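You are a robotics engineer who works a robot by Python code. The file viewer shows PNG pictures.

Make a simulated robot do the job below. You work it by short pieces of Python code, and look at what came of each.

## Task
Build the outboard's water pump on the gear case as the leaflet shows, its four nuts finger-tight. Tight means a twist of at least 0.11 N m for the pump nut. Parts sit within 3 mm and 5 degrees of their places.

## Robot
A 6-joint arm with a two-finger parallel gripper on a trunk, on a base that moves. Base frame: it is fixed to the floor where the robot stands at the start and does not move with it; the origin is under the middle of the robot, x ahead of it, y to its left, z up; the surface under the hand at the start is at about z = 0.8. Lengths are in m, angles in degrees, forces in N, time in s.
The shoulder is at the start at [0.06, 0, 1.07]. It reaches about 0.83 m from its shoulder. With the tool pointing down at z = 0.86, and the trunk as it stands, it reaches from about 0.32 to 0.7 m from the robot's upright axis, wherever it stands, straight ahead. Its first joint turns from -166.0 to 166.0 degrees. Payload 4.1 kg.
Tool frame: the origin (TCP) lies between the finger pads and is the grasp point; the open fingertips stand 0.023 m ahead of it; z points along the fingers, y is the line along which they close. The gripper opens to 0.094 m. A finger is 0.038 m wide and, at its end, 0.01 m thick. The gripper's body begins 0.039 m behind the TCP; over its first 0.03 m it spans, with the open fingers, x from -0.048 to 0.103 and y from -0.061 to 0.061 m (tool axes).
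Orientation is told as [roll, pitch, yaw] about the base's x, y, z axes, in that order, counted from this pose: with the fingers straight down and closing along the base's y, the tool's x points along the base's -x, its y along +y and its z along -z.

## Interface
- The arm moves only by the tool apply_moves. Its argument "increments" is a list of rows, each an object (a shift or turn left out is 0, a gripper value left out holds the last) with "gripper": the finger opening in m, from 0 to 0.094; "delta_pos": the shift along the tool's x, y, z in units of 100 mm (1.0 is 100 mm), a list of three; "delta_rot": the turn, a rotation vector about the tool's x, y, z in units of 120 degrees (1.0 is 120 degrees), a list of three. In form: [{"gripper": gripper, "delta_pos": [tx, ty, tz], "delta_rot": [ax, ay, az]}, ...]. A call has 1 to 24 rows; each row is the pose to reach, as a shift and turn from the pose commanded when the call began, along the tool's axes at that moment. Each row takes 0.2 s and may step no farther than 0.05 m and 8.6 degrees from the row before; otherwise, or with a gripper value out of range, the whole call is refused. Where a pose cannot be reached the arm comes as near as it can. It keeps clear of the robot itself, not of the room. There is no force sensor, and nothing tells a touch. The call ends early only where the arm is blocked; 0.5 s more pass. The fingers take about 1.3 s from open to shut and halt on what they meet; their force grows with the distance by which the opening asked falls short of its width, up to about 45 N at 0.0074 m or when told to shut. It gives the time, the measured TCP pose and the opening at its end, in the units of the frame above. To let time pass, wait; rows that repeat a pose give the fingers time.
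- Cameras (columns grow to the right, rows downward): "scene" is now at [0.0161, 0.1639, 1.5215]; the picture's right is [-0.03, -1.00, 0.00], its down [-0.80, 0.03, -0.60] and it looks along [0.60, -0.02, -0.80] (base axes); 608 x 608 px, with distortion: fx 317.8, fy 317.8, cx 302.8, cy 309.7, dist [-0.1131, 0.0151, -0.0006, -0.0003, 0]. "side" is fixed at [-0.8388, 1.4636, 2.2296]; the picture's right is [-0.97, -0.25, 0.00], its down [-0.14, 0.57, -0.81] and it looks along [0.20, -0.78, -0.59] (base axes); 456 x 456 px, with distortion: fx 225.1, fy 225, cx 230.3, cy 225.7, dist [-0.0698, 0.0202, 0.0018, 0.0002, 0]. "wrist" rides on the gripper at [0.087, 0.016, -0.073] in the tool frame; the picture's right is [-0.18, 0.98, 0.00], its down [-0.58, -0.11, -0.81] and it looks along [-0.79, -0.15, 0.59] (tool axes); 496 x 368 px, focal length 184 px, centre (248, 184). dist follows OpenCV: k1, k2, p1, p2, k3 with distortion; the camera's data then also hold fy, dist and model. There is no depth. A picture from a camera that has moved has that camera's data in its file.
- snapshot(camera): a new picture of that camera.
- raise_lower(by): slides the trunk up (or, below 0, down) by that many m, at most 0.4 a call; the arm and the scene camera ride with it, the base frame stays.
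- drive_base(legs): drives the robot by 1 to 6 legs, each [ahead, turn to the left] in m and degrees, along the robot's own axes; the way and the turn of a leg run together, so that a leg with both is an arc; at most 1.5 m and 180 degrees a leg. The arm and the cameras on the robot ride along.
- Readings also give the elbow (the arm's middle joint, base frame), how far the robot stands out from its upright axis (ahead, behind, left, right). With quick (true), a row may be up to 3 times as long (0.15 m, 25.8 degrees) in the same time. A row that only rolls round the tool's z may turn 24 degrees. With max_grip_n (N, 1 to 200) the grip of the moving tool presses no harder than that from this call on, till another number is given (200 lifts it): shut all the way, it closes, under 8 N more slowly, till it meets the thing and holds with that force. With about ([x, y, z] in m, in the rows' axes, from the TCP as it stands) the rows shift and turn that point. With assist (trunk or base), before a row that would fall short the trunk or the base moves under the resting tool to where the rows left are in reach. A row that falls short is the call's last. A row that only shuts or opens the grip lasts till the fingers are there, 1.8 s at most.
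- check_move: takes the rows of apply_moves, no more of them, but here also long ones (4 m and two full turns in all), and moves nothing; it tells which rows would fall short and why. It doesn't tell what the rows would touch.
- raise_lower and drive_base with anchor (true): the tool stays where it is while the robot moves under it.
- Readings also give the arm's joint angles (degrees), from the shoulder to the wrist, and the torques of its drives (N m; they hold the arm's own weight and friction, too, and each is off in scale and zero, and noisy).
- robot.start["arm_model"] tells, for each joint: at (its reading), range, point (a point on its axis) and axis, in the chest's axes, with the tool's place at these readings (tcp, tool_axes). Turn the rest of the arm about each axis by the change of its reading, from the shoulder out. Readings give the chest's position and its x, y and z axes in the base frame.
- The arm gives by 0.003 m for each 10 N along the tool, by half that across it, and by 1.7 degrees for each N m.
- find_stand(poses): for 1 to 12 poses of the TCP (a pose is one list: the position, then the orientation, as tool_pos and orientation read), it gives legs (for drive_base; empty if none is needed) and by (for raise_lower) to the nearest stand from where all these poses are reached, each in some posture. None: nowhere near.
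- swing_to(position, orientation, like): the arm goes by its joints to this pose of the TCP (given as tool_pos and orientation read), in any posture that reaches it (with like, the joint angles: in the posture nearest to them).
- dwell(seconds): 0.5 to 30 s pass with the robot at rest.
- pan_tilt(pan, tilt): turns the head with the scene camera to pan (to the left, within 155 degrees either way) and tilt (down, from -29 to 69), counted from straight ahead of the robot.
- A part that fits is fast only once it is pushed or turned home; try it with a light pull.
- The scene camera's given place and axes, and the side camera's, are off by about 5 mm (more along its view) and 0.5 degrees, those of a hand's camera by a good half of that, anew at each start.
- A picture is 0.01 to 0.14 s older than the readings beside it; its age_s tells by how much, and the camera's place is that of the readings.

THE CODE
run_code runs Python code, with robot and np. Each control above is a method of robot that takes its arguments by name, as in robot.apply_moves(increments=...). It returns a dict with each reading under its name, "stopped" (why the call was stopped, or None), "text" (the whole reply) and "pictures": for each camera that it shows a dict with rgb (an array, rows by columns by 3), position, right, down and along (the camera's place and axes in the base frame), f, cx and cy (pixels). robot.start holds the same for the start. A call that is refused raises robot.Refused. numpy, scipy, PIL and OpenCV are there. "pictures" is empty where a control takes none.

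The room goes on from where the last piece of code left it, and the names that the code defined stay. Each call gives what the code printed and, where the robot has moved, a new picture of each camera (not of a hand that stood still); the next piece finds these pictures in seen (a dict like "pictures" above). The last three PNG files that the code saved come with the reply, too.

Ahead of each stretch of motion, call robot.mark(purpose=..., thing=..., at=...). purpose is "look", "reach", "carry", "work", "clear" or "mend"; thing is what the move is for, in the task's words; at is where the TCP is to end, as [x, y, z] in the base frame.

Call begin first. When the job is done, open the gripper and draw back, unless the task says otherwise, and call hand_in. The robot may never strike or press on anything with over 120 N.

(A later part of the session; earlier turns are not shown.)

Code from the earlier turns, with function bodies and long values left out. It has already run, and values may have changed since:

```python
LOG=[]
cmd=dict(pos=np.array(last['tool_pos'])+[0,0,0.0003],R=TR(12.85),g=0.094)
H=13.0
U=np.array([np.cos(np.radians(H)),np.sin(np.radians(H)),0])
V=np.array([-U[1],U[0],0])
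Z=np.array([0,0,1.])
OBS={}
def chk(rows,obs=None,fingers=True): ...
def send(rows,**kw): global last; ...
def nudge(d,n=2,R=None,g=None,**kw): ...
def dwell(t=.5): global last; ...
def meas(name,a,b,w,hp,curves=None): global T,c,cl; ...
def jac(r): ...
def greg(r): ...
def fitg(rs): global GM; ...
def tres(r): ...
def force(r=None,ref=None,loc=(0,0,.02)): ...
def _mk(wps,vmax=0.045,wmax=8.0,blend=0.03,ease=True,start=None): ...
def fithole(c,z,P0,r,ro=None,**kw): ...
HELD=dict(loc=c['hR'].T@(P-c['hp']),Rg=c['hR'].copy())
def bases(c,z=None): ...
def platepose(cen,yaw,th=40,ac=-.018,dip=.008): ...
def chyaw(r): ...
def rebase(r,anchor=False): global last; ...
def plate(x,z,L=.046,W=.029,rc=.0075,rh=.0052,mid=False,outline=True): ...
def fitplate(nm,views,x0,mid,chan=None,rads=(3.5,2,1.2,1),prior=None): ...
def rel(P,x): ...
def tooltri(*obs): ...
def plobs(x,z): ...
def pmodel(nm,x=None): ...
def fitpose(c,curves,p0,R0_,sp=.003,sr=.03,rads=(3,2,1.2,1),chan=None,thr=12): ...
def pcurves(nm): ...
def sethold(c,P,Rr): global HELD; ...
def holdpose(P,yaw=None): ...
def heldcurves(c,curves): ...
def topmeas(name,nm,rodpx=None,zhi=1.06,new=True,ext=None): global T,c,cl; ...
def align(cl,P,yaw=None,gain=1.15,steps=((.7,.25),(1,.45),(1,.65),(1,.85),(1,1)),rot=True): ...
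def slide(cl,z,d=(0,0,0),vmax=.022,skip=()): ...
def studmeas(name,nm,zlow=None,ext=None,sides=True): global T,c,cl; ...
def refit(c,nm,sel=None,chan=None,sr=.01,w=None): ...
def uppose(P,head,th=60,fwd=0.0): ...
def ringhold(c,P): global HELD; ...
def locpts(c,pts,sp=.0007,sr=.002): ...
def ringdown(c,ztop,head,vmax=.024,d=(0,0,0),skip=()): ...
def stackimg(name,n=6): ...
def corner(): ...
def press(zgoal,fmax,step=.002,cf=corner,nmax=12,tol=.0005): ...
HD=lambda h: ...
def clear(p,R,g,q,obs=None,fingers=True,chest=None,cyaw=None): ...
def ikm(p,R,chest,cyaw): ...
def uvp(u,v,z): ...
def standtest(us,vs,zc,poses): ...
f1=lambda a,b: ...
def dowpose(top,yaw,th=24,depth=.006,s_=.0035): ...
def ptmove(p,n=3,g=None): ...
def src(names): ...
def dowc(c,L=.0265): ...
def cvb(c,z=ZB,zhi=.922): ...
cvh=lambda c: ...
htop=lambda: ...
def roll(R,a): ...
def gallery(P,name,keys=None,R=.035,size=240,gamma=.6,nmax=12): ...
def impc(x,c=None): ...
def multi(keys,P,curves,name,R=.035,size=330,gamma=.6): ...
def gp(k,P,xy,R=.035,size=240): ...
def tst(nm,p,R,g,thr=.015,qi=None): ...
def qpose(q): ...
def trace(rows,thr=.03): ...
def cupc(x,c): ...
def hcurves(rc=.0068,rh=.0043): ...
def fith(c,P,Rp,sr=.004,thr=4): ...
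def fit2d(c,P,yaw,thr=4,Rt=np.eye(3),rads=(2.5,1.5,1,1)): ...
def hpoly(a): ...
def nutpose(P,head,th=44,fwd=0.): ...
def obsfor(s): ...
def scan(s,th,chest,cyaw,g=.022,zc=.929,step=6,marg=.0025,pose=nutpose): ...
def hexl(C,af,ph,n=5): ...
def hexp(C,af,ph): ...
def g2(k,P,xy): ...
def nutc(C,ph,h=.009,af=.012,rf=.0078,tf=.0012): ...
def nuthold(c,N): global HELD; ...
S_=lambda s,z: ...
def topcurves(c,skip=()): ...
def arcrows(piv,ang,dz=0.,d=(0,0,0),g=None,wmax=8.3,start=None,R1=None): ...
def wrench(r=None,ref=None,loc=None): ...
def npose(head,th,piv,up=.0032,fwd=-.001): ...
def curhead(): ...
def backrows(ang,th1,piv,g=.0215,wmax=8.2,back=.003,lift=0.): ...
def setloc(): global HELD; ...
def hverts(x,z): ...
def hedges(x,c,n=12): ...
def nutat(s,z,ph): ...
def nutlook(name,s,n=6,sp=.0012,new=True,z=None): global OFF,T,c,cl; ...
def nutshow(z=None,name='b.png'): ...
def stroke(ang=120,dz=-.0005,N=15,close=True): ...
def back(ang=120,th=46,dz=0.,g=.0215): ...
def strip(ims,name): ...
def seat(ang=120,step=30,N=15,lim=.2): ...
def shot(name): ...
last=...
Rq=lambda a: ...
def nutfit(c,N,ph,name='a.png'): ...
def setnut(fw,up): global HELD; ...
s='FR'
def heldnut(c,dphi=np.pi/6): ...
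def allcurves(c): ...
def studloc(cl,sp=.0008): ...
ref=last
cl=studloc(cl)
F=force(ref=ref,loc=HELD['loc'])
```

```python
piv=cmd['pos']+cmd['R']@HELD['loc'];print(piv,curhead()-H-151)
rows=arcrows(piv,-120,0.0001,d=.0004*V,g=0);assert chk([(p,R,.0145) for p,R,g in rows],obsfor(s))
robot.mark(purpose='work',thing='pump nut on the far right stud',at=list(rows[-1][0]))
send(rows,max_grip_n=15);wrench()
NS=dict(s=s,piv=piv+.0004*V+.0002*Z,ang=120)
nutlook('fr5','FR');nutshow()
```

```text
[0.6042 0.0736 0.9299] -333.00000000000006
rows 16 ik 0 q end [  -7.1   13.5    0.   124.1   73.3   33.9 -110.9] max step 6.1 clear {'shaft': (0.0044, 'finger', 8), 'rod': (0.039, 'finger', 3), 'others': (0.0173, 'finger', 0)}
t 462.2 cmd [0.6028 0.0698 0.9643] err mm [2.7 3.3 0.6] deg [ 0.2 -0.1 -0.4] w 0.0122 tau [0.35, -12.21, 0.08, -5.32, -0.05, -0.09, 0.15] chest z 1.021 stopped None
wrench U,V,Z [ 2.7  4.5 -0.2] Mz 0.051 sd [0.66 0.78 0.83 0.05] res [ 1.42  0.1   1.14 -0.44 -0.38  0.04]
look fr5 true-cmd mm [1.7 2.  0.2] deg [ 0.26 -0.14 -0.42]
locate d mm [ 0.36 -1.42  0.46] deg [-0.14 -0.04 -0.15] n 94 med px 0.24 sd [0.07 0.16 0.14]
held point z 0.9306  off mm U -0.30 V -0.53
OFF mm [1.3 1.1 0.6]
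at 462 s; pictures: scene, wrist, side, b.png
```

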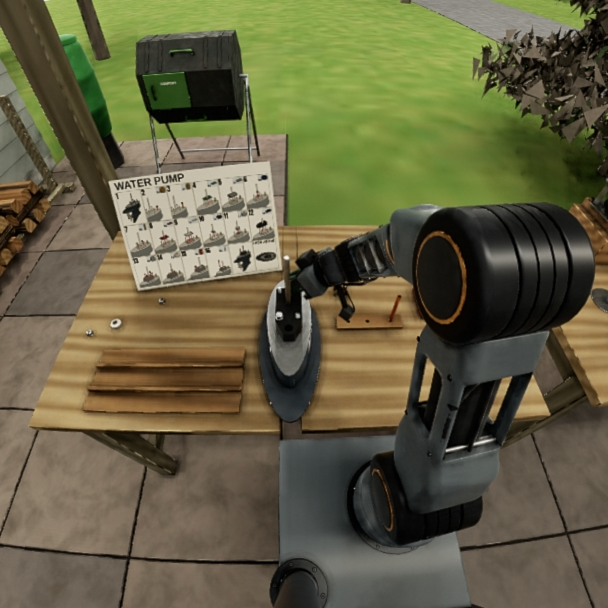

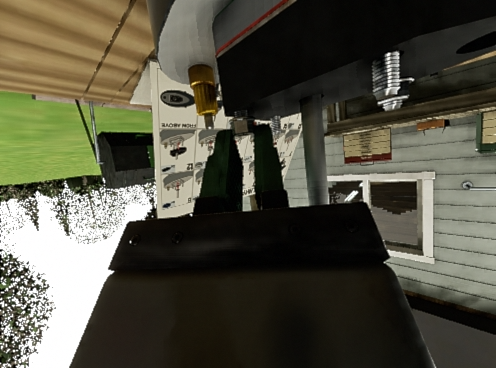

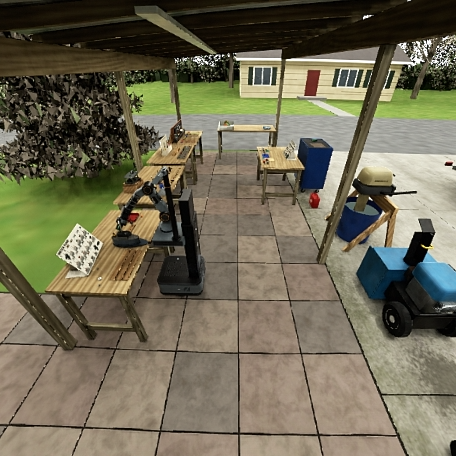

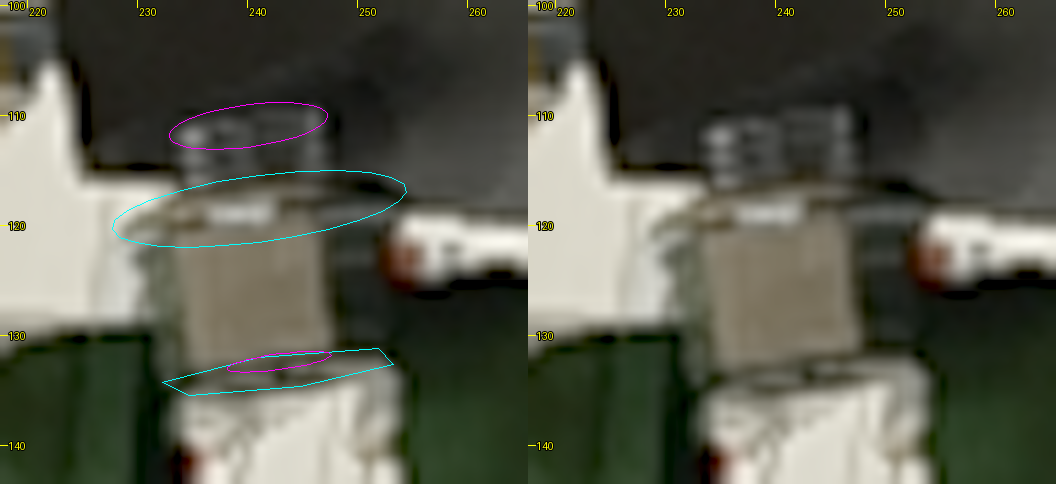

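```python
NS['piv']=NS['piv']+.0003*U+.0006*V
back();nutlook('fr6','FR');c3=studloc(cl);nutshow(.9302)
```

```text
rows 16 ik 0 q end [ -14.6   48.8    0.    67.    13.1  108.5 -163.5] max step 6.3 clear {'shaft': (0.0041, 'finger', 5), 'rod': (0.0346, 'finger', 11), 'others': (0.0126, 'finger', 15)}
t 466.3 cmd [0.6086 0.0755 0.9629] err mm [ 1.1  1.4 -0. ] deg [ 0.3  0.1 -0.1] w 0.0213 tau [-1.46, -20.09, 0.11, -6.91, 0.19, 0.92, 0.1] chest z 1.021 stopped None
look fr6 true-cmd mm [ 1.   0.5 -0.1] deg [ 0.32  0.03 -0.17]
locate d mm [-0.22  0.83 -1.57] deg [ 0.07  0.06 -0.03] n 83 med px 0.19 sd [0.28 0.11 0.13]
held point z 0.9288  off mm U -0.40 V 0.91
OFF mm [ 1.   1.7 -1.3]
locate d mm [ 0.66 -0.31  0.26] deg [0.06 0.07 0.05] n 71 med px 0.21 sd [0.36 0.15 0.14]
held point z 0.9291  off mm U 0.15 V 0.50
at 466 s; pictures: scene, wrist, side, b.png
```

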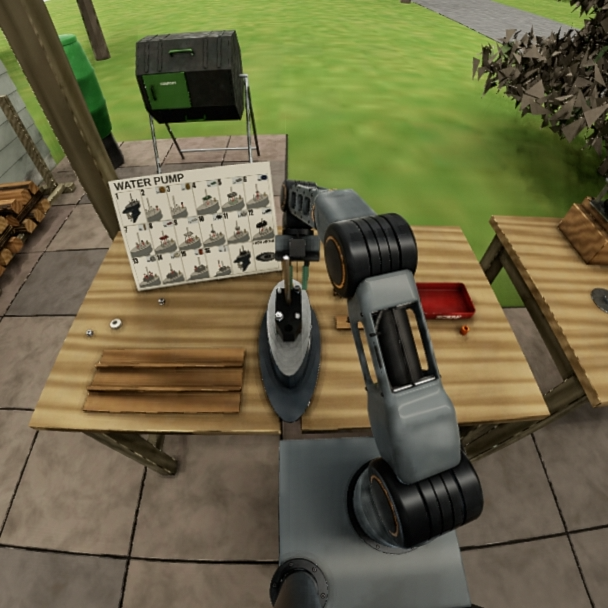

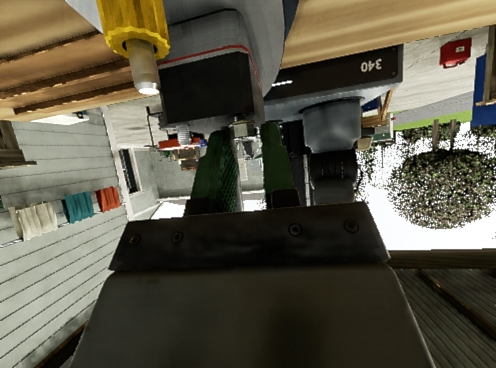

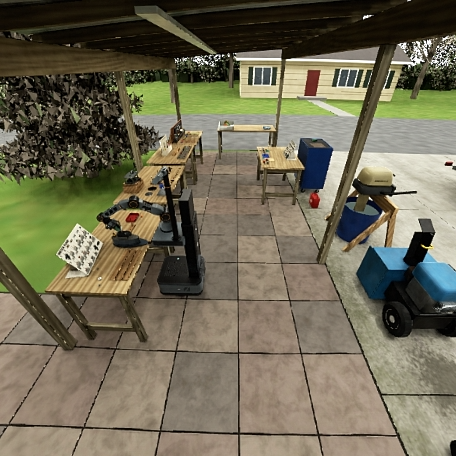

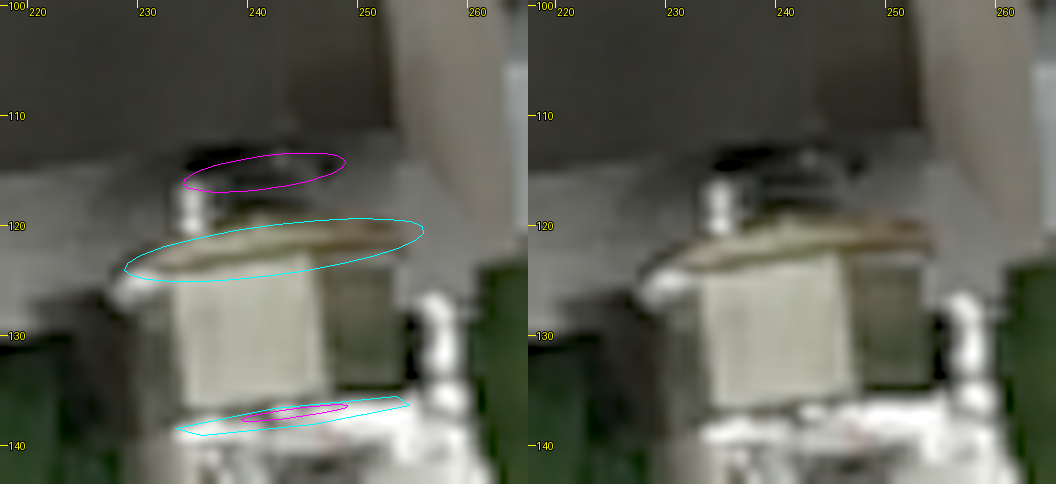

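```python
first=True
for k in range(4):
    W=stroke(120,dz=-.00044);NS['ang']+=120
    if last['gripper_width']>.0129 or W[3]>.14: print('resistance');break
    back(dz=.0008 if first else 0);first=False
print(NS)
nutlook('fr7','FR');c3=studloc(cl);nutshow(.9302-.00043*(NS['ang']/120-1))
```

```text
rows 16 ik 0 q end [  -6.8   13.9    0.   125.    78.6   34.5 -116.4] max step 6.1 clear {'shaft': (0.0041, 'finger', 7), 'rod': (0.0378, 'finger', 3), 'others': (0.016, 'finger', 1)}
t 471.1 cmd [0.6029 0.0706 0.9625] err mm [1.3 1.1 0.4] deg [ 0.4 -0.2 -0.3] w 0.0126 tau [-0.55, -12.22, 0.0, -5.56, 0.21, 0.24, 0.09] chest z 1.021 stopped None
wrench U,V,Z [1.4 1.9 0.1] Mz -0.022 sd [0.69 0.79 0.83 0.05] res [ 0.52  0.12  0.79 -0.18 -0.13 -0.02]
rows 16 ik 0 q end [ -14.6   48.7    0.    66.9   13.1  108.5 -163.5] max step 6.2 clear {'shaft': (0.0041, 'finger', 15), 'rod': (0.0348, 'finger', 11), 'others': (0.0127, 'finger', 15)}
t 475.3 cmd [0.6086 0.0755 0.9633] err mm [ 0.5 -0.6 -0.8] deg [-0.   0.1 -0. ] w 0.0214 tau [-1.29, -20.2, -0.12, -6.56, 0.2, 0.83, 0.14] chest z 1.021 stopped None
rows 16 ik 0 q end [  -6.7   13.8    0.   125.    78.5   34.5 -116.3] max step 6.2 clear {'shaft': (0.0041, 'finger', 7), 'rod': (0.038, 'finger', 3), 'others': (0.0161, 'finger', 0)}
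t 480.2 cmd [0.6029 0.0706 0.9629] err mm [ 0.6  1.9 -1.5] deg [ 0.2  0.1 -0.5] w 0.0122 tau [-0.65, -11.49, 0.01, -5.36, 0.02, 0.26, 0.19] chest z 1.021 stopped None
wrench U,V,Z [2.2 1.7 1.2] Mz 0.061 sd [0.68 0.79 0.83 0.05] res [ 0.42  0.89  1.01 -0.38 -0.1   0.08]
rows 16 ik 0 q end [ -14.7   48.7    0.    67.    13.1  108.4 -163.5] max step 6.2 clear {'shaft': (0.0041, 'finger', 15), 'rod': (0.0345, 'finger', 11), 'others': (0.0126, 'finger', 15)}
t 484.5 cmd [0.6086 0.0755 0.9629] err mm [ 1.8  0.8 -0.2] deg [ 0.1  0.1 -0.3] w 0.0212 tau [-1.44, -20.12, -0.13, -6.7, 0.22, 0.9, 0.08] chest z 1.021 stopped None
rows 16 ik 0 q end [  -6.7   13.9    0.   125.    78.6   34.5 -116.4] max step 6.2 clear {'shaft': (0.0041, 'finger', 7), 'rod': (0.0378, 'finger', 3), 'others': (0.016, 'finger', 1)}
t 489.3 cmd [0.6029 0.0706 0.9624] err mm [1.8 1.  0.3] deg [ 0.  -0.2 -0.1] w 0.0128 tau [-0.75, -12.25, 0.01, -6.39, 0.42, 0.12, 0.13] chest z 1.021 stopped None
wrench U,V,Z [-0.7  0.5  0.5] Mz 0.057 sd [0.68 0.79 0.83 0.05] res [ 0.32  0.07 -0.02  0.03 -0.24  0.02]
rows 16 ik 0 q end [ -14.6   48.8    0.    66.9   13.1  108.4 -163.5] max step 6.2 clear {'shaft': (0.0041, 'finger', 15), 'rod': (0.0343, 'finger', 10), 'others': (0.0126, 'finger', 15)}
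t 493.3 cmd [0.6086 0.0755 0.9624] err mm [ 0.2  1.8 -0.8] deg [ 0.   0.2 -0.2] w 0.0216 tau [-0.45, -21.07, -0.05, -6.41, 0.15, 0.78, 0.14] chest z 1.021 stopped None
rows 16 ik 0 q end [  -6.7   13.9    0.   125.    78.7   34.5 -116.6] max step 6.1 clear {'shaft': (0.0042, 'finger', 7), 'rod': (0.0375, 'finger', 3), 'others': (0.0159, 'finger', 1)}
t 498.1 cmd [0.6029 0.0706 0.962 ] err mm [ 1.5  2.9 -0.7] deg [ 0.3 -0.1 -0.4] w 0.0125 tau [0.41, -13.17, -0.03, -6.71, 0.36, -0.08, 0.09] chest z 1.021 stopped None
wrench U,V,Z [ 0.1  3.5 -1.8] Mz 0.028 sd [0.69 0.79 0.83 0.05] res [ 1.48 -0.78 -0.36 -0.03 -0.45 -0.02]
rows 16 ik 0 q end [ -14.6   48.9    0.    67.    13.1  108.4 -163.6] max step 6.2 clear {'shaft': (0.0042, 'finger', 15), 'rod': (0.034, 'finger', 11), 'others': (0.0126, 'finger', 14)}
t 502.3 cmd [0.6086 0.0755 0.962 ] err mm [ 0.8  1.8 -0.3] deg [ 0.4  0.2 -0.2] w 0.0213 tau [-1.16, -20.13, 0.0, -6.63, 0.25, 0.84, 0.12] chest z 1.021 stopped None
{'s': 'FR', 'piv': array([0.6043, 0.0747, 0.9291]), 'ang': 600}
look fr7 true-cmd mm [ 1.1  0.9 -0.6] deg [ 0.35  0.17 -0.15]
locate d mm [-0.84  0.78 -0.22] deg [0.11 0.1  0.04] n 85 med px 0.2 sd [0.28 0.12 0.12]
held point z 0.9280  off mm U -1.17 V 1.54
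OFF mm [ 0.2  2.1 -1.2]
locate d mm [ 0.36 -0.3   0.04] deg [ 0.07 -0.1   0.13] n 70 med px 0.17 sd [0.34 0.14 0.13]
held point z 0.9280  off mm U -0.82 V 1.19
at 502 s; pictures: scene, wrist, side, b.png
```

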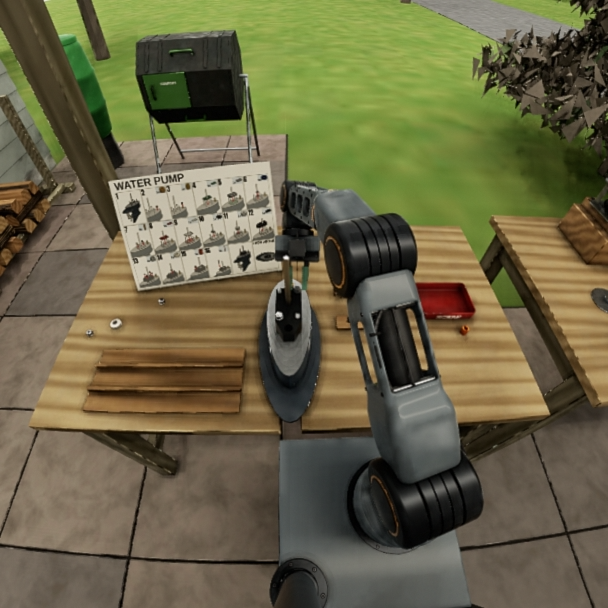

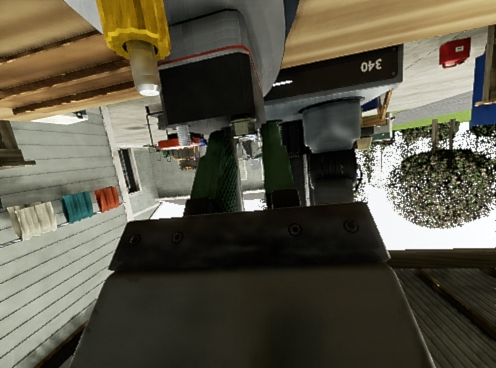

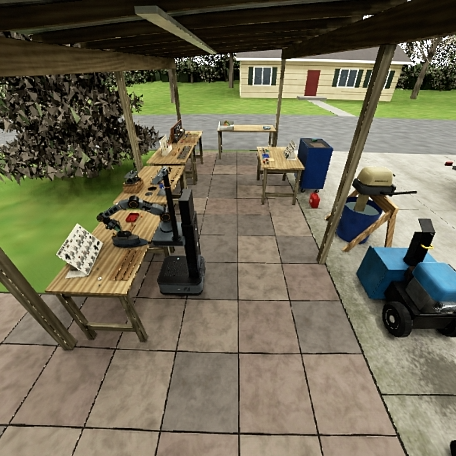

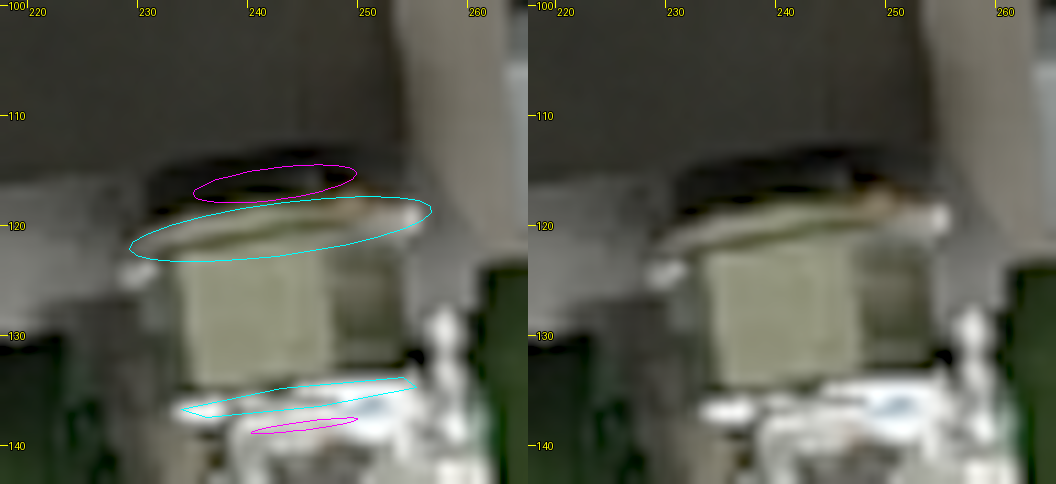

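```python
for k in range(5):
    W=stroke(120,dz=-.00044);NS['ang']+=120
    if last['gripper_width']>.0130 or W[3]>.14: print('resistance');break
    back()
print(NS)
nutlook('fr8','FR');c3=studloc(cl);nutshow(.9302-.00043*(NS['ang']/120-1))
```

```text
rows 16 ik 0 q end [  -6.7   14.     0.   125.1   78.8   34.5 -116.7] max step 6.1 clear {'shaft': (0.0042, 'finger', 7), 'rod': (0.0373, 'finger', 3), 'others': (0.0157, 'finger', 2)}
t 507.6 cmd [0.6029 0.0706 0.9615] err mm [ 1.   1.7 -1. ] deg [ 0.   0.1 -0.2] w 0.0126 tau [-1.47, -16.08, -0.09, -8.9, 0.98, 0.64, 0.12] chest z 1.021 stopped None
wrench U,V,Z [-1.1 -0.8 -6.9] Mz 0.038 sd [0.68 0.79 0.83 0.05] res [-0.4  -3.68 -2.54  0.59  0.28  0.01]
rows 16 ik 0 q end [ -14.7   48.8    0.    67.1   13.1  108.3 -163.5] max step 6.2 clear {'shaft': (0.0042, 'finger', 15), 'rod': (0.0337, 'finger', 11), 'others': (0.0125, 'finger', 14)}
t 512.3 cmd [0.6086 0.0755 0.9615] err mm [-0.3  1.5 -1.1] deg [ 0.3  0.2 -0.2] w 0.0218 tau [-1.23, -20.24, 0.04, -6.32, 0.29, 0.8, 0.11] chest z 1.021 stopped None
rows 16 ik 0 q end [  -6.7   14.1    0.   125.1   78.9   34.5 -116.8] max step 6.1 clear {'shaft': (0.0042, 'finger', 7), 'rod': (0.037, 'finger', 3), 'others': (0.0155, 'finger', 2)}
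t 517.2 cmd [0.6029 0.0706 0.9611] err mm [ 0.8  1.8 -1.2] deg [ 0.2  0.2 -0.4] w 0.0126 tau [0.83, -12.19, -0.1, -4.83, -0.18, -0.09, 0.14] chest z 1.0205 stopped None
wrench U,V,Z [ 4.   6.  -0.6] Mz 0.026 sd [0.68 0.79 0.83 0.05] res [ 1.9   0.22  1.51 -0.57 -0.46  0.03]
rows 16 ik 0 q end [ -14.8   48.4    0.    67.8   13.2  107.9 -163.5] max step 6.2 clear {'shaft': (0.0042, 'finger', 15), 'rod': (0.0334, 'finger', 11), 'others': (0.0125, 'finger', 14)}
t 521.5 cmd [0.6086 0.0755 0.9611] err mm [ 0.3  1.9 -1.1] deg [-0.1 -0.1 -0.2] w 0.0216 tau [-0.99, -20.85, 0.07, -6.24, 0.32, 0.82, 0.16] chest z 1.0212 stopped None
rows 16 ik 0 q end [  -7.    14.1    0.   125.2   79.3   34.3 -117. ] max step 6.1 clear {'shaft': (0.0041, 'finger', 7), 'rod': (0.0368, 'finger', 3), 'others': (0.0154, 'finger', 2)}
t 526.1 cmd [0.6029 0.0706 0.9607] err mm [ 1.8  2.8 -1.2] deg [ 0.4  0.1 -0.1] w 0.0127 tau [0.08, -12.44, 0.01, -4.31, -0.13, 0.58, 0.17] chest z 1.0212 stopped None
wrench U,V,Z [ 6.6  4.8 -2.2] Mz 0.003 sd [0.68 0.79 0.83 0.05] res [ 1.15 -0.02  2.02 -0.52  0.2   0.06]
rows 16 ik 0 q end [ -14.8   48.7    0.    67.4   13.2  108.  -163.5] max step 6.2 clear {'shaft': (0.0041, 'finger', 15), 'rod': (0.0332, 'finger', 11), 'others': (0.0125, 'finger', 14)}
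t 530.4 cmd [0.6086 0.0755 0.9607] err mm [ 0.8 -0.5 -1.3] deg [ 0.2 -0.1 -0.3] w 0.0211 tau [-1.79, -19.82, -0.05, -6.55, 0.13, 0.88, 0.08] chest z 1.0212 stopped None
rows 16 ik 0 q end [  -7.    14.1    0.   125.2   79.4   34.3 -117.2] max step 6.2 clear {'shaft': (0.0041, 'finger', 7), 'rod': (0.0365, 'finger', 3), 'others': (0.0152, 'finger', 3)}
t 535.2 cmd [0.6029 0.0706 0.9602] err mm [ 0.4  1.8 -1.7] deg [ 0.2  0.1 -0.2] w 0.0125 tau [0.15, -13.02, -0.05, -5.4, 0.18, 0.22, 0.18] chest z 1.0212 stopped None
wrench U,V,Z [ 3.5  4.  -2.1] Mz 0.087 sd [0.68 0.79 0.83 0.05] res [ 1.22 -0.58  0.92 -0.21 -0.16  0.07]
rows 16 ik 0 q end [ -14.8   48.8    0.    67.3   13.2  108.  -163.5] max step 6.1 clear {'shaft': (0.0041, 'finger', 15), 'rod': (0.0329, 'finger', 11), 'others': (0.0124, 'finger', 13)}
t 539.4 cmd [0.6086 0.0755 0.9602] err mm [-0.4  1.3  1.2] deg [ 0.2 -0.1  0.1] w 0.0216 tau [-1.14, -19.96, -0.08, -6.47, 0.18, 0.85, 0.15] chest z 1.0212 stopped None
rows 16 ik 0 q end [  -7.    14.2    0.   125.2   79.5   34.3 -117.3] max step 6.2 clear {'shaft': (0.0041, 'finger', 7), 'rod': (0.0363, 'finger', 3), 'others': (0.015, 'finger', 3)}
t 544.0 cmd [0.6029 0.0706 0.9598] err mm [ 1.1  1.8 -1. ] deg [ 0.5  0.1 -0.1] w 0.0127 tau [-0.47, -10.16, 0.0, -4.0, -0.17, 0.06, 0.21] chest z 1.0212 stopped None
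wrench U,V,Z [2.8 2.1 4.1] Mz 0.096 sd [0.68 0.79 0.83 0.05] res [ 0.6   2.27  2.34 -0.56 -0.31  0.1 ]
rows 16 ik 0 q end [ -14.8   49.     0.    67.2   13.2  108.  -163.5] max step 6.2 clear {'shaft': (0.0041, 'finger', 15), 'rod': (0.0327, 'finger', 11), 'others': (0.0123, 'finger', 13)}
t 548.2 cmd [0.6086 0.0755 0.9598] err mm [ 1.1  0.3 -0.4] deg [-0.   0.  -0.1] w 0.0214 tau [-1.06, -20.12, 0.01, -6.56, 0.2, 0.87, 0.1] chest z 1.0212 stopped None
{'s': 'FR', 'piv': array([0.6043, 0.0747, 0.9269]), 'ang': 1200}
look fr8 true-cmd mm [ 1.8 -0.  -0.5] deg [ 0.03 -0.01 -0.1 ]
locate d mm [-0.09  0.35 -0.32] deg [0.05 0.04 0.08] n 80 med px 0.2 sd [0.28 0.12 0.12]
held point z 0.9258  off mm U -0.54 V 0.46
OFF mm [ 0.9  1.4 -1.2]
locate d mm [ 1.03 -0.51  0.37] deg [0.04 0.07 0.12] n 81 med px 0.23 sd [0.3  0.14 0.09]
held point z 0.9262  off mm U 0.32 V -0.25
at 548 s; pictures: scene, wrist, side, b.png
```

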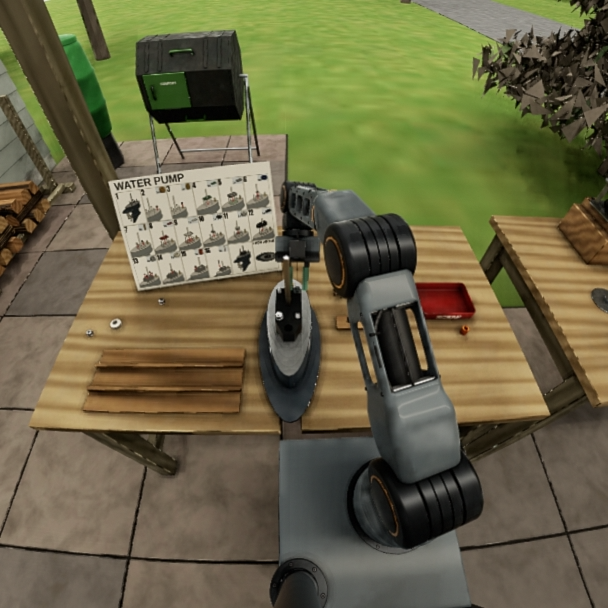

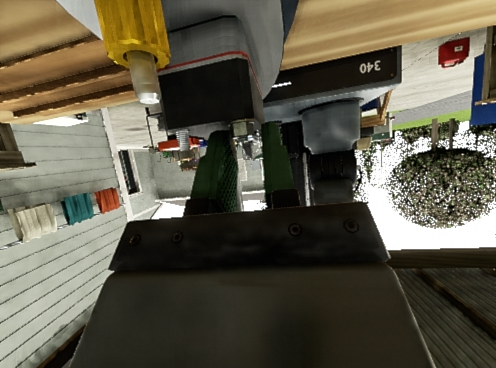

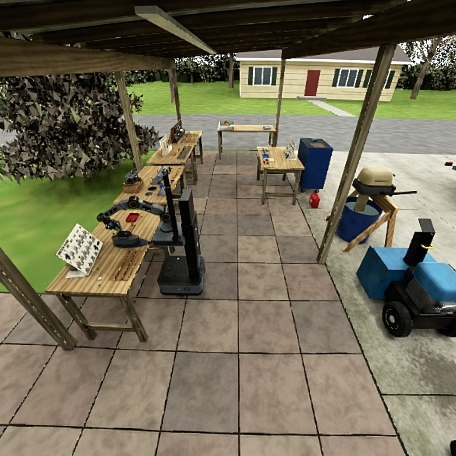

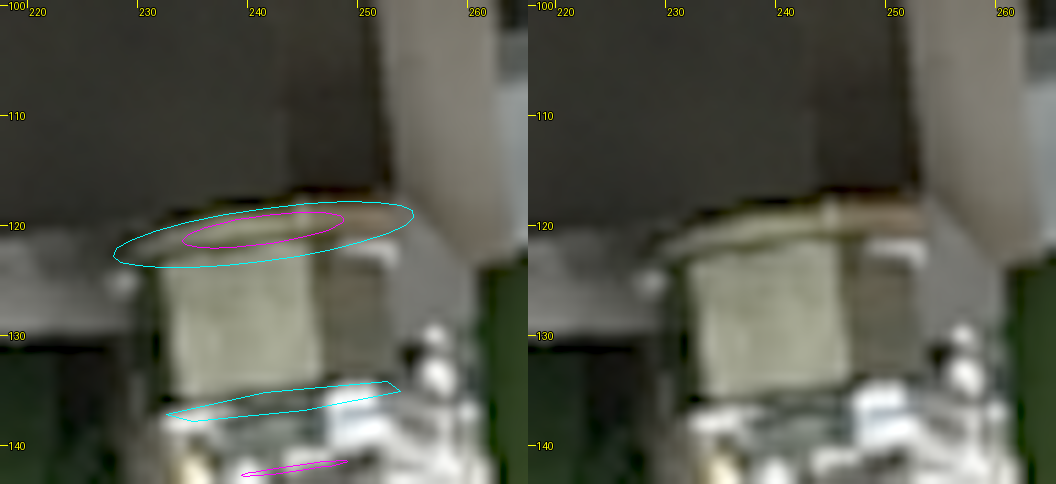

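```python
W=stroke(120,dz=-.0003);NS['ang']+=120
if last['gripper_width']>.0130 or W[3]>.14: print('resistance')
else:
    back();print(seat(120,step=60))
print(NS,curhead()-H-151+360)
shot('fr9').save('b.png')
```

```text
rows 16 ik 0 q end [  -7.    14.2    0.   125.3   79.6   34.3 -117.4] max step 6.1 clear {'shaft': (0.0041, 'finger', 7), 'rod': (0.0361, 'finger', 3), 'others': (0.0148, 'finger', 3)}
t 553.0 cmd [0.6029 0.0706 0.9595] err mm [ 0.5  1.3 -0.4] deg [ 0.5  0.1 -0. ] w 0.0128 tau [-0.89, -10.55, -0.04, -3.82, -0.04, 0.22, 0.25] chest z 1.0213 stopped None
wrench U,V,Z [3.2 1.3 3.6] Mz 0.145 sd [0.68 0.79 0.83 0.05] res [ 0.18  1.91  2.48 -0.43 -0.16  0.14]
resistance
{'s': 'FR', 'piv': array([0.6043, 0.0747, 0.9266]), 'ang': 1320} 266.99999999999994
look fr9 true-cmd mm [ 0.5  0.9 -0.9] deg [ 0.42  0.1  -0.1 ]
at 553 s; pictures: scene, wrist, side, b.png
```

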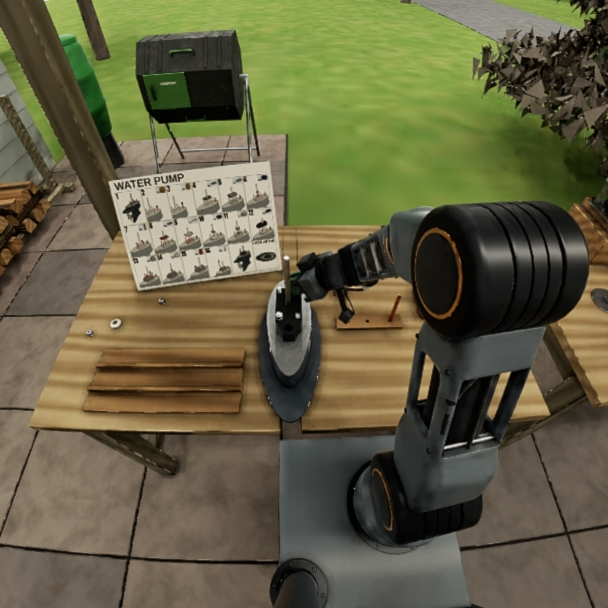

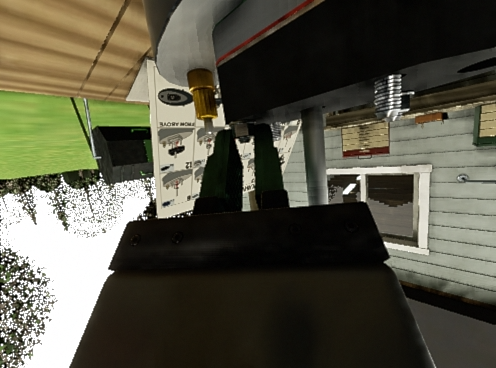

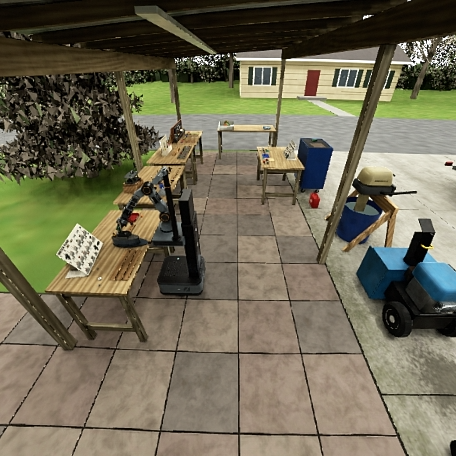

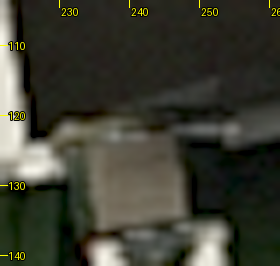

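```python
import io,contextlib
def quiet(f,*a,**k):
    with contextlib.redirect_stdout(io.StringIO()): return f(*a,**k)
for i,L in enumerate(LOG):
    r=L['r']
    if 330<r['time']<440 or r['time']>459:
        if L['cmd']['g']==0 and abs(L['cmd']['pos'][2]-.962)<.006:
            h=np.degrees(np.arctan2(L['cmd']['R'][1,1],L['cmd']['R'][0,1]))-90
            W=quiet(wrench,r);print(i,r['time'],'head %.0f'%h,'w',r['gripper_width'],'tau7',r['joint torques'][6],'W',W.round(2),'er',L['er'].round(1))
```

```text
166 337.6 head -99 w 0.0123 tau7 0.07 W [ 0.36  2.95  0.21 -0.07] er [ 0.3  0.2 -0.3]
168 346.8 head -99 w 0.0123 tau7 0.15 W [ 2.08 -0.02  0.12  0.1 ] er [ 0.   0.1 -0.4]
170 355.9 head -99 w 0.0121 tau7 0.18 W [-0.18 -0.59  0.34  0.05] er [ 0.2 -0.  -0.3]
172 364.9 head -99 w 0.0123 tau7 0.04 W [ 1.42 -2.91  2.65 -0.04] er [-0.1 -0.2 -0.1]
174 373.9 head -99 w 0.0124 tau7 0.05 W [ 1.1  -2.86  3.38 -0.03] er [-0.4  0.3 -0.2]
176 382.7 head -99 w 0.0123 tau7 0.18 W [-3.42  0.7   3.21  0.02] er [ 0.1  0.3 -0.1]
178 391.5 head -99 w 0.0126 tau7 0.16 W [-1.39 -0.15 -0.1  -0.01] er [ 0.   0.1 -0.5]
180 398.2 head -9 w 0.0125 tau7 0.21 W [ 0.19 -1.88 -0.19  0.08] er [ 0.   0.2 -0.2]
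181 399.6 head -39 w 0.0125 tau7 0.1 W [ 1.62 -1.86 -0.2  -0.01] er [-0.2  0.2 -0.6]
182 401.0 head -69 w 0.0125 tau7 0.18 W [-1.85 -1.08  0.54  0.04] er [ 0.   0.2 -0.6]
183 402.3 head -99 w 0.0125 tau7 0.16 W [-2.47 -3.82  0.76  0.04] er [-0.3  0.2 -0.6]
185 409.4 head -9 w 0.0125 tau7 0.1 W [ 0.23 -0.5  -0.25 -0.05] er [ 0.1 -0.1 -0.4]
186 411.3 head -39 w 0.0125 tau7 0.02 W [-1.17  0.73 -7.27 -0.13] er [-0.   0.3 -0. ]
187 412.7 head -69 w 0.0125 tau7 0.19 W [-0.98 -2.97 -0.85  0.04] er [-0.3  0.1 -0.4]
188 414.0 head -99 w 0.0124 tau7 0.11 W [ 1.27 -2.76  0.48  0.07] er [-0.1  0.2 -0.3]
190 421.5 head -9 w 0.0125 tau7 0.21 W [ 3.03 -3.94 -0.2   0.05] er [ 0.  -0.2 -0.2]
191 422.8 head -39 w 0.0126 tau7 0.21 W [ 2.17 -4.13  0.    0.12] er [-0.  -0.  -0.3]
192 424.1 head -69 w 0.0126 tau7 0.18 W [ 1.39 -3.59  3.29  0.13] er [-0.2 -0.2  0. ]
193 425.5 head -99 w 0.013 tau7 0.2 W [-0.51 -5.38  2.    0.16] er [-0.5 -0.1 -0.2]
195 432.4 head -9 w 0.0137 tau7 0.21 W [ 0.2  -1.21  2.29  0.09] er [ 0.1 -0.1  0.2]
196 433.7 head -29 w 0.0132 tau7 0.26 W [-0.05 -2.07  2.31  0.14] er [-0.  -0.2  0. ]
197 434.8 head -49 w 0.0132 tau7 0.25 W [ 0.32 -4.01 -0.5   0.13] er [-0.  -0.1  0. ]
198 436.1 head -69 w 0.0132 tau7 0.3 W [-0.31 -3.6   3.96  0.24] er [-0.3  0.  -0.1]
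210 462.2 head 71 w 0.0122 tau7 0.15 W [ 2.7   4.47 -0.18  0.05] er [ 0.2 -0.1 -0.4]
212 471.1 head 71 w 0.0126 tau7 0.09 W [ 1.45  1.86  0.13 -0.02] er [ 0.4 -0.2 -0.3]
214 480.2 head 71 w 0.0122 tau7 0.19 W [2.16 1.66 1.17 0.06] er [ 0.2  0.1 -0.5]
216 489.3 head 71 w 0.0128 tau7 0.13 W [-0.65  0.49  0.51  0.06] er [ 0.  -0.2 -0.1]
218 498.1 head 71 w 0.0125 tau7 0.09 W [ 0.11  3.48 -1.8   0.03] er [ 0.3 -0.1 -0.4]
220 507.6 head 71 w 0.0126 tau7 0.12 W [-1.06 -0.81 -6.89  0.04] er [ 0.   0.1 -0.2]
222 517.2 head 71 w 0.0126 tau7 0.14 W [ 4.01  5.96 -0.56  0.03] er [ 0.2  0.2 -0.4]
224 526.1 head 71 w 0.0127 tau7 0.17 W [ 6.64  4.78 -2.2   0.  ] er [ 0.4  0.1 -0.1]
226 535.2 head 71 w 0.0125 tau7 0.18 W [ 3.48  3.95 -2.07  0.09] er [ 0.2  0.1 -0.2]
228 544.0 head 71 w 0.0127 tau7 0.21 W [2.76 2.13 4.13 0.1 ] er [ 0.5  0.1 -0.1]
230 553.0 head 71 w 0.0128 tau7 0.25 W [3.24 1.31 3.59 0.14] er [ 0.5  0.1 -0. ]
at 553 s; pictures: none, as the robot has not moved
```

```python
back()
def snug(step=30,N=40,lim=.22,mx=120,close=True):
    done=0
    while done<mx-1e-6:
        W=stroke(step,dz=-.0002*step/120,N=N,close=close and done==0);done+=step;NS['ang']+=step
        if W[3]>lim or last['gripper_width']>.0138: break
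    print('snug',done,'total',NS['ang']);return done
snug(mx=90)
shot('fr10').save('b.png')
```

```text
rows 16 ik 0 q end [ -14.8   49.     0.    67.3   13.2  107.9 -163.5] max step 6.2 clear {'shaft': (0.0041, 'finger', 15), 'rod': (0.0325, 'finger', 11), 'others': (0.0123, 'finger', 13)}
t 557.2 cmd [0.6086 0.0755 0.9595] err mm [ 0.9  1.  -1. ] deg [ 0.1  0.4 -0.1] w 0.0214 tau [-1.06, -20.29, -0.01, -6.58, 0.21, 0.9, 0.12] chest z 1.0212 stopped None
rows 5 ik 0 q end [  -8.8   42.4    0.    79.    28.6   95.6 -145.4] max step 4.4 clear {'shaft': (0.0056, 'finger', 0), 'rod': (0.0359, 'finger', 3), 'others': (0.0147, 'finger', 4)}
t 559.8 cmd [0.6084 0.0732 0.9594] err mm [ 0.5  1.3 -1. ] deg [ 0.3  0.2 -0.3] w 0.012 tau [-1.53, -18.73, -0.03, -5.95, 0.57, 0.98, 0.18] chest z 1.0212 stopped None
wrench U,V,Z [ 2.3 -0.6  0.2] Mz 0.086 sd [0.49 0.4  0.57 0.05] res [-0.46  0.6   0.5   0.13  0.35  0.07]
rows 5 ik 0 q end [  -4.4   33.2    0.    95.    42.7   77.9 -132.3] max step 4.2 clear {'shaft': (0.0041, 'finger', 4), 'rod': (0.036, 'finger', 0), 'others': (0.0148, 'finger', 0)}
t 561.1 cmd [0.6071 0.0714 0.9594] err mm [-0.3  1.6 -0.5] deg [ 0.3 -0.  -0.1] w 0.012 tau [-0.34, -18.28, -0.06, -5.09, 0.49, 1.57, 0.36] chest z 1.0211 stopped None
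wrench U,V,Z [ 4.9  2.3 -3.6] Mz 0.240 sd [0.43 0.47 0.59 0.05] res [ 0.73 -1.03  1.24 -0.07  1.04  0.25]
snug 60 total 1380
look fr10 true-cmd mm [ 0.1  0.7 -0.6] deg [ 0.3  -0.04 -0.12]
at 561 s; pictures: scene, wrist, side, b.png
```

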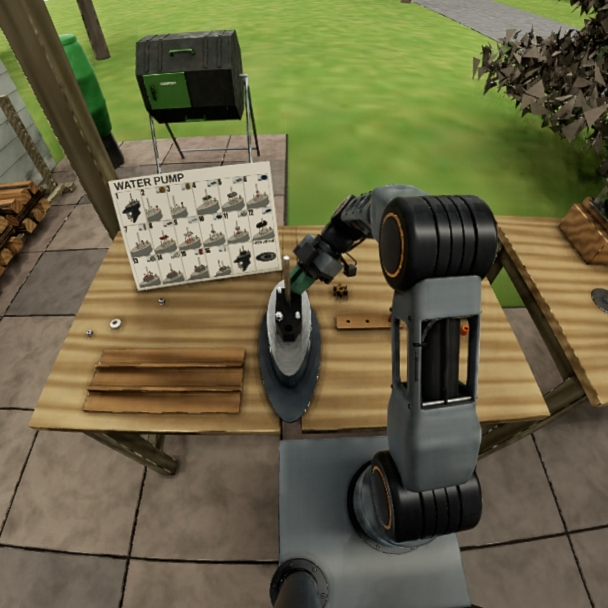

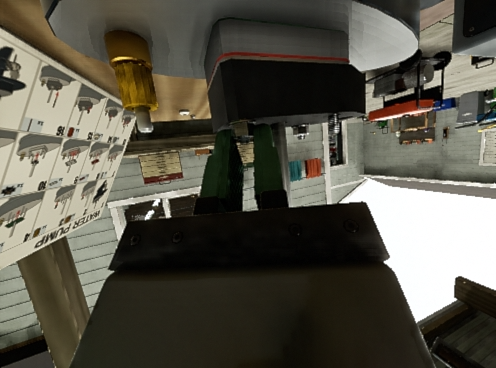

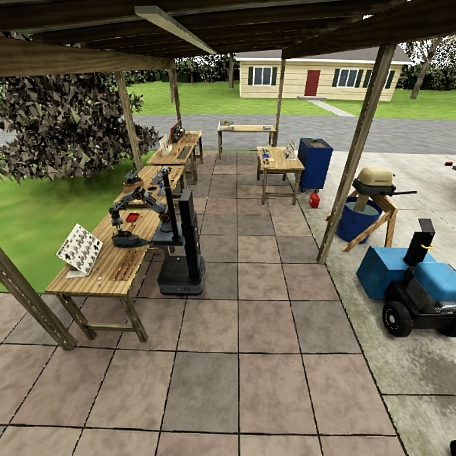

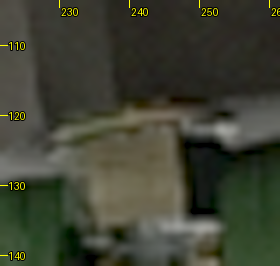

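```python
snug(mx=30,close=False)
```

```text
rows 5 ik 0 q end [  -3.    23.1    0.   111.7   58.3   57.2 -123. ] max step 4.8 clear {'shaft': (0.0039, 'finger', 0), 'rod': (0.0397, 'finger', 0), 'others': (0.0179, 'finger', 0)}
t 562.6 cmd [0.6051 0.0704 0.9593] err mm [ 2.8  1.4 -0.5] deg [0.4 0.1 0. ] w 0.012 tau [-0.35, -15.76, 0.14, -5.57, 0.52, 0.81, 0.29] chest z 1.0212 stopped None
wrench U,V,Z [ 3.   2.1 -2.6] Mz 0.201 sd [0.43 0.6  0.65 0.05] res [ 0.72 -0.95  0.69 -0.02  0.37  0.18]
snug 30 total 1410
at 563 s; pictures: scene, wrist, side
```

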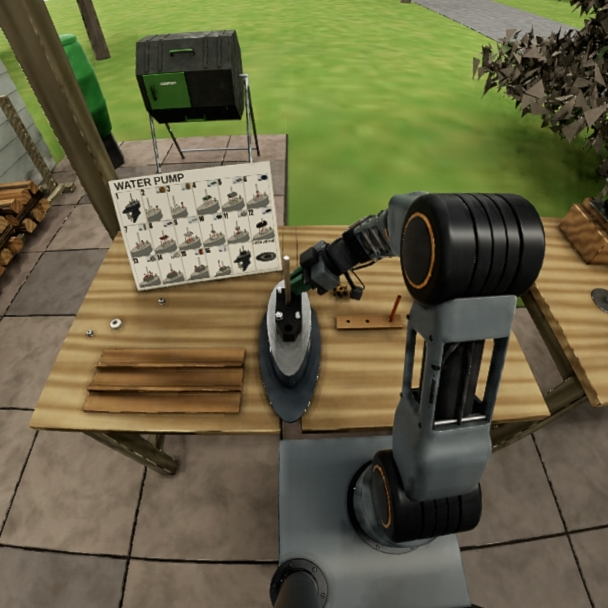

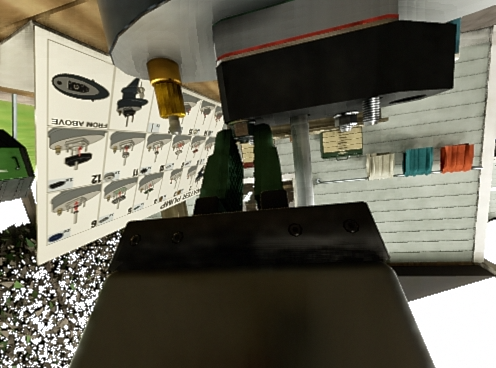

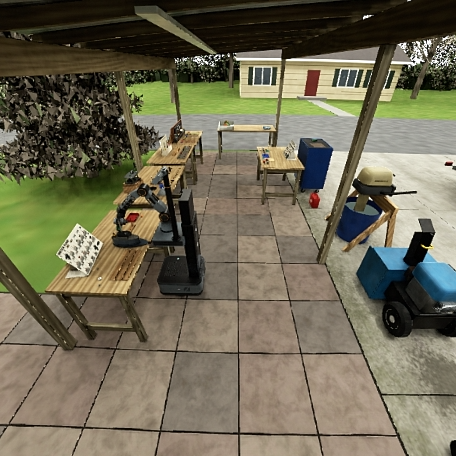

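```python
snug(step=25,mx=25,close=False)
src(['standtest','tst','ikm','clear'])
print({k:(np.round(v[0].min(0),3),np.round(v[0].max(0),3),v[1]) for k,v in OBS.items()})
```

```text
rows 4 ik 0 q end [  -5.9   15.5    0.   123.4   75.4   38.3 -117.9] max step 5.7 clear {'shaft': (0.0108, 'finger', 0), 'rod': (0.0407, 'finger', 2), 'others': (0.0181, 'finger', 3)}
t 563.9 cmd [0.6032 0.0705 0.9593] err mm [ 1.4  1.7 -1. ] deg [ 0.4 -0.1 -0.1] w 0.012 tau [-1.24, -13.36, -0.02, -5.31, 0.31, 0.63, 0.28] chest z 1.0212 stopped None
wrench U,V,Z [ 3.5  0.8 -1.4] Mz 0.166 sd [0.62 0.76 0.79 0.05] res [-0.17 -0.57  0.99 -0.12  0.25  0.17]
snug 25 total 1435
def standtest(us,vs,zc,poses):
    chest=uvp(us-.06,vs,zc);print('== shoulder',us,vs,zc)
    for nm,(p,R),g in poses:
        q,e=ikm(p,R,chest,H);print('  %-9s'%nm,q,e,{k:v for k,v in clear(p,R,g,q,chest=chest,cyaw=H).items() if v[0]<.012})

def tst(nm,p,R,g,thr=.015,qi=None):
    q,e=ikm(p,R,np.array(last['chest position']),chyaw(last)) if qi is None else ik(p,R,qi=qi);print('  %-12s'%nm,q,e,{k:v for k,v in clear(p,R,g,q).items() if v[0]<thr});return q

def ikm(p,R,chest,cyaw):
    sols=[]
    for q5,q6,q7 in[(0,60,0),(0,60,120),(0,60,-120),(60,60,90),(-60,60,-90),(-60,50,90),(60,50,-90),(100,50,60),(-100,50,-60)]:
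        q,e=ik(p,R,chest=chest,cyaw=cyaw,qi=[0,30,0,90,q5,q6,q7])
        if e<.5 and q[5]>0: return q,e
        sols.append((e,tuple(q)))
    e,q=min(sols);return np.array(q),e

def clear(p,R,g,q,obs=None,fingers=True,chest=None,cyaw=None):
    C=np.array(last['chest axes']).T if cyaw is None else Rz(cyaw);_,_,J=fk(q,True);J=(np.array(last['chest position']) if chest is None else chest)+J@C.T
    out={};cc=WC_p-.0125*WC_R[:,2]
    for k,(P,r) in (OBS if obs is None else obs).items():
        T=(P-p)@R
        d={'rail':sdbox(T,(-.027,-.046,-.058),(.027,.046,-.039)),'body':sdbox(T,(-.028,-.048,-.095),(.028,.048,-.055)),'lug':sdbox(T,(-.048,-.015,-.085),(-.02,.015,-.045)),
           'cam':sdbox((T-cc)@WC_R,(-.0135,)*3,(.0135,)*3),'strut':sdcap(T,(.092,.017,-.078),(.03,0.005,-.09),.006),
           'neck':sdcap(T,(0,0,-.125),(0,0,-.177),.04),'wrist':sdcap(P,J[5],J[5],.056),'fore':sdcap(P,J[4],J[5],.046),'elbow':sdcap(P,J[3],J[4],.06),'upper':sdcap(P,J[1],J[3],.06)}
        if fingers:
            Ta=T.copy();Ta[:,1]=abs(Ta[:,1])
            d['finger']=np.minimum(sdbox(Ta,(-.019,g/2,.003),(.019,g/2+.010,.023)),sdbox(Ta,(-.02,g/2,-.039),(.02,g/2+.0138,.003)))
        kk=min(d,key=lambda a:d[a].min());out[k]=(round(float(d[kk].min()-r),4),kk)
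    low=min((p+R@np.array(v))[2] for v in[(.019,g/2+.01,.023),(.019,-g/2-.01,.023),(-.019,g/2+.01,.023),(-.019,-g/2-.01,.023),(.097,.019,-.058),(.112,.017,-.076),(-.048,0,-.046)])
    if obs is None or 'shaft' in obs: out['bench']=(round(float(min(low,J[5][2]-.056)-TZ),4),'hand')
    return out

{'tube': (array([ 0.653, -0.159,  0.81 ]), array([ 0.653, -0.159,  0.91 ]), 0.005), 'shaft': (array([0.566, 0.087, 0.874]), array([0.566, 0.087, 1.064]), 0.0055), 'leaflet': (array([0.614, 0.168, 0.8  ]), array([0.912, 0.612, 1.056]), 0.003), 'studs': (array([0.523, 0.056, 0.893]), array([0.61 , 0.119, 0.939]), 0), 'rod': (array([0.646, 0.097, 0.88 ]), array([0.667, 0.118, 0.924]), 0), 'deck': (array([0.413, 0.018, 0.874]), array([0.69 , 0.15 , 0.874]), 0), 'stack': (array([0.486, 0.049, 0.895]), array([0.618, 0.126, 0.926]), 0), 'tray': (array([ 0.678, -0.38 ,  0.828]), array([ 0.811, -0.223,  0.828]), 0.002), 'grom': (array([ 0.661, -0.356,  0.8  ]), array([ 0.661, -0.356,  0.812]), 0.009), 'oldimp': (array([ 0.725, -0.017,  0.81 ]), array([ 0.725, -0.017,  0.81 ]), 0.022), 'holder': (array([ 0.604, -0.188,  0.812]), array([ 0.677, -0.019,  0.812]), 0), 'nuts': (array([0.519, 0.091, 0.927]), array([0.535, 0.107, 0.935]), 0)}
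at 564 s; pictures: scene, wrist, side
```

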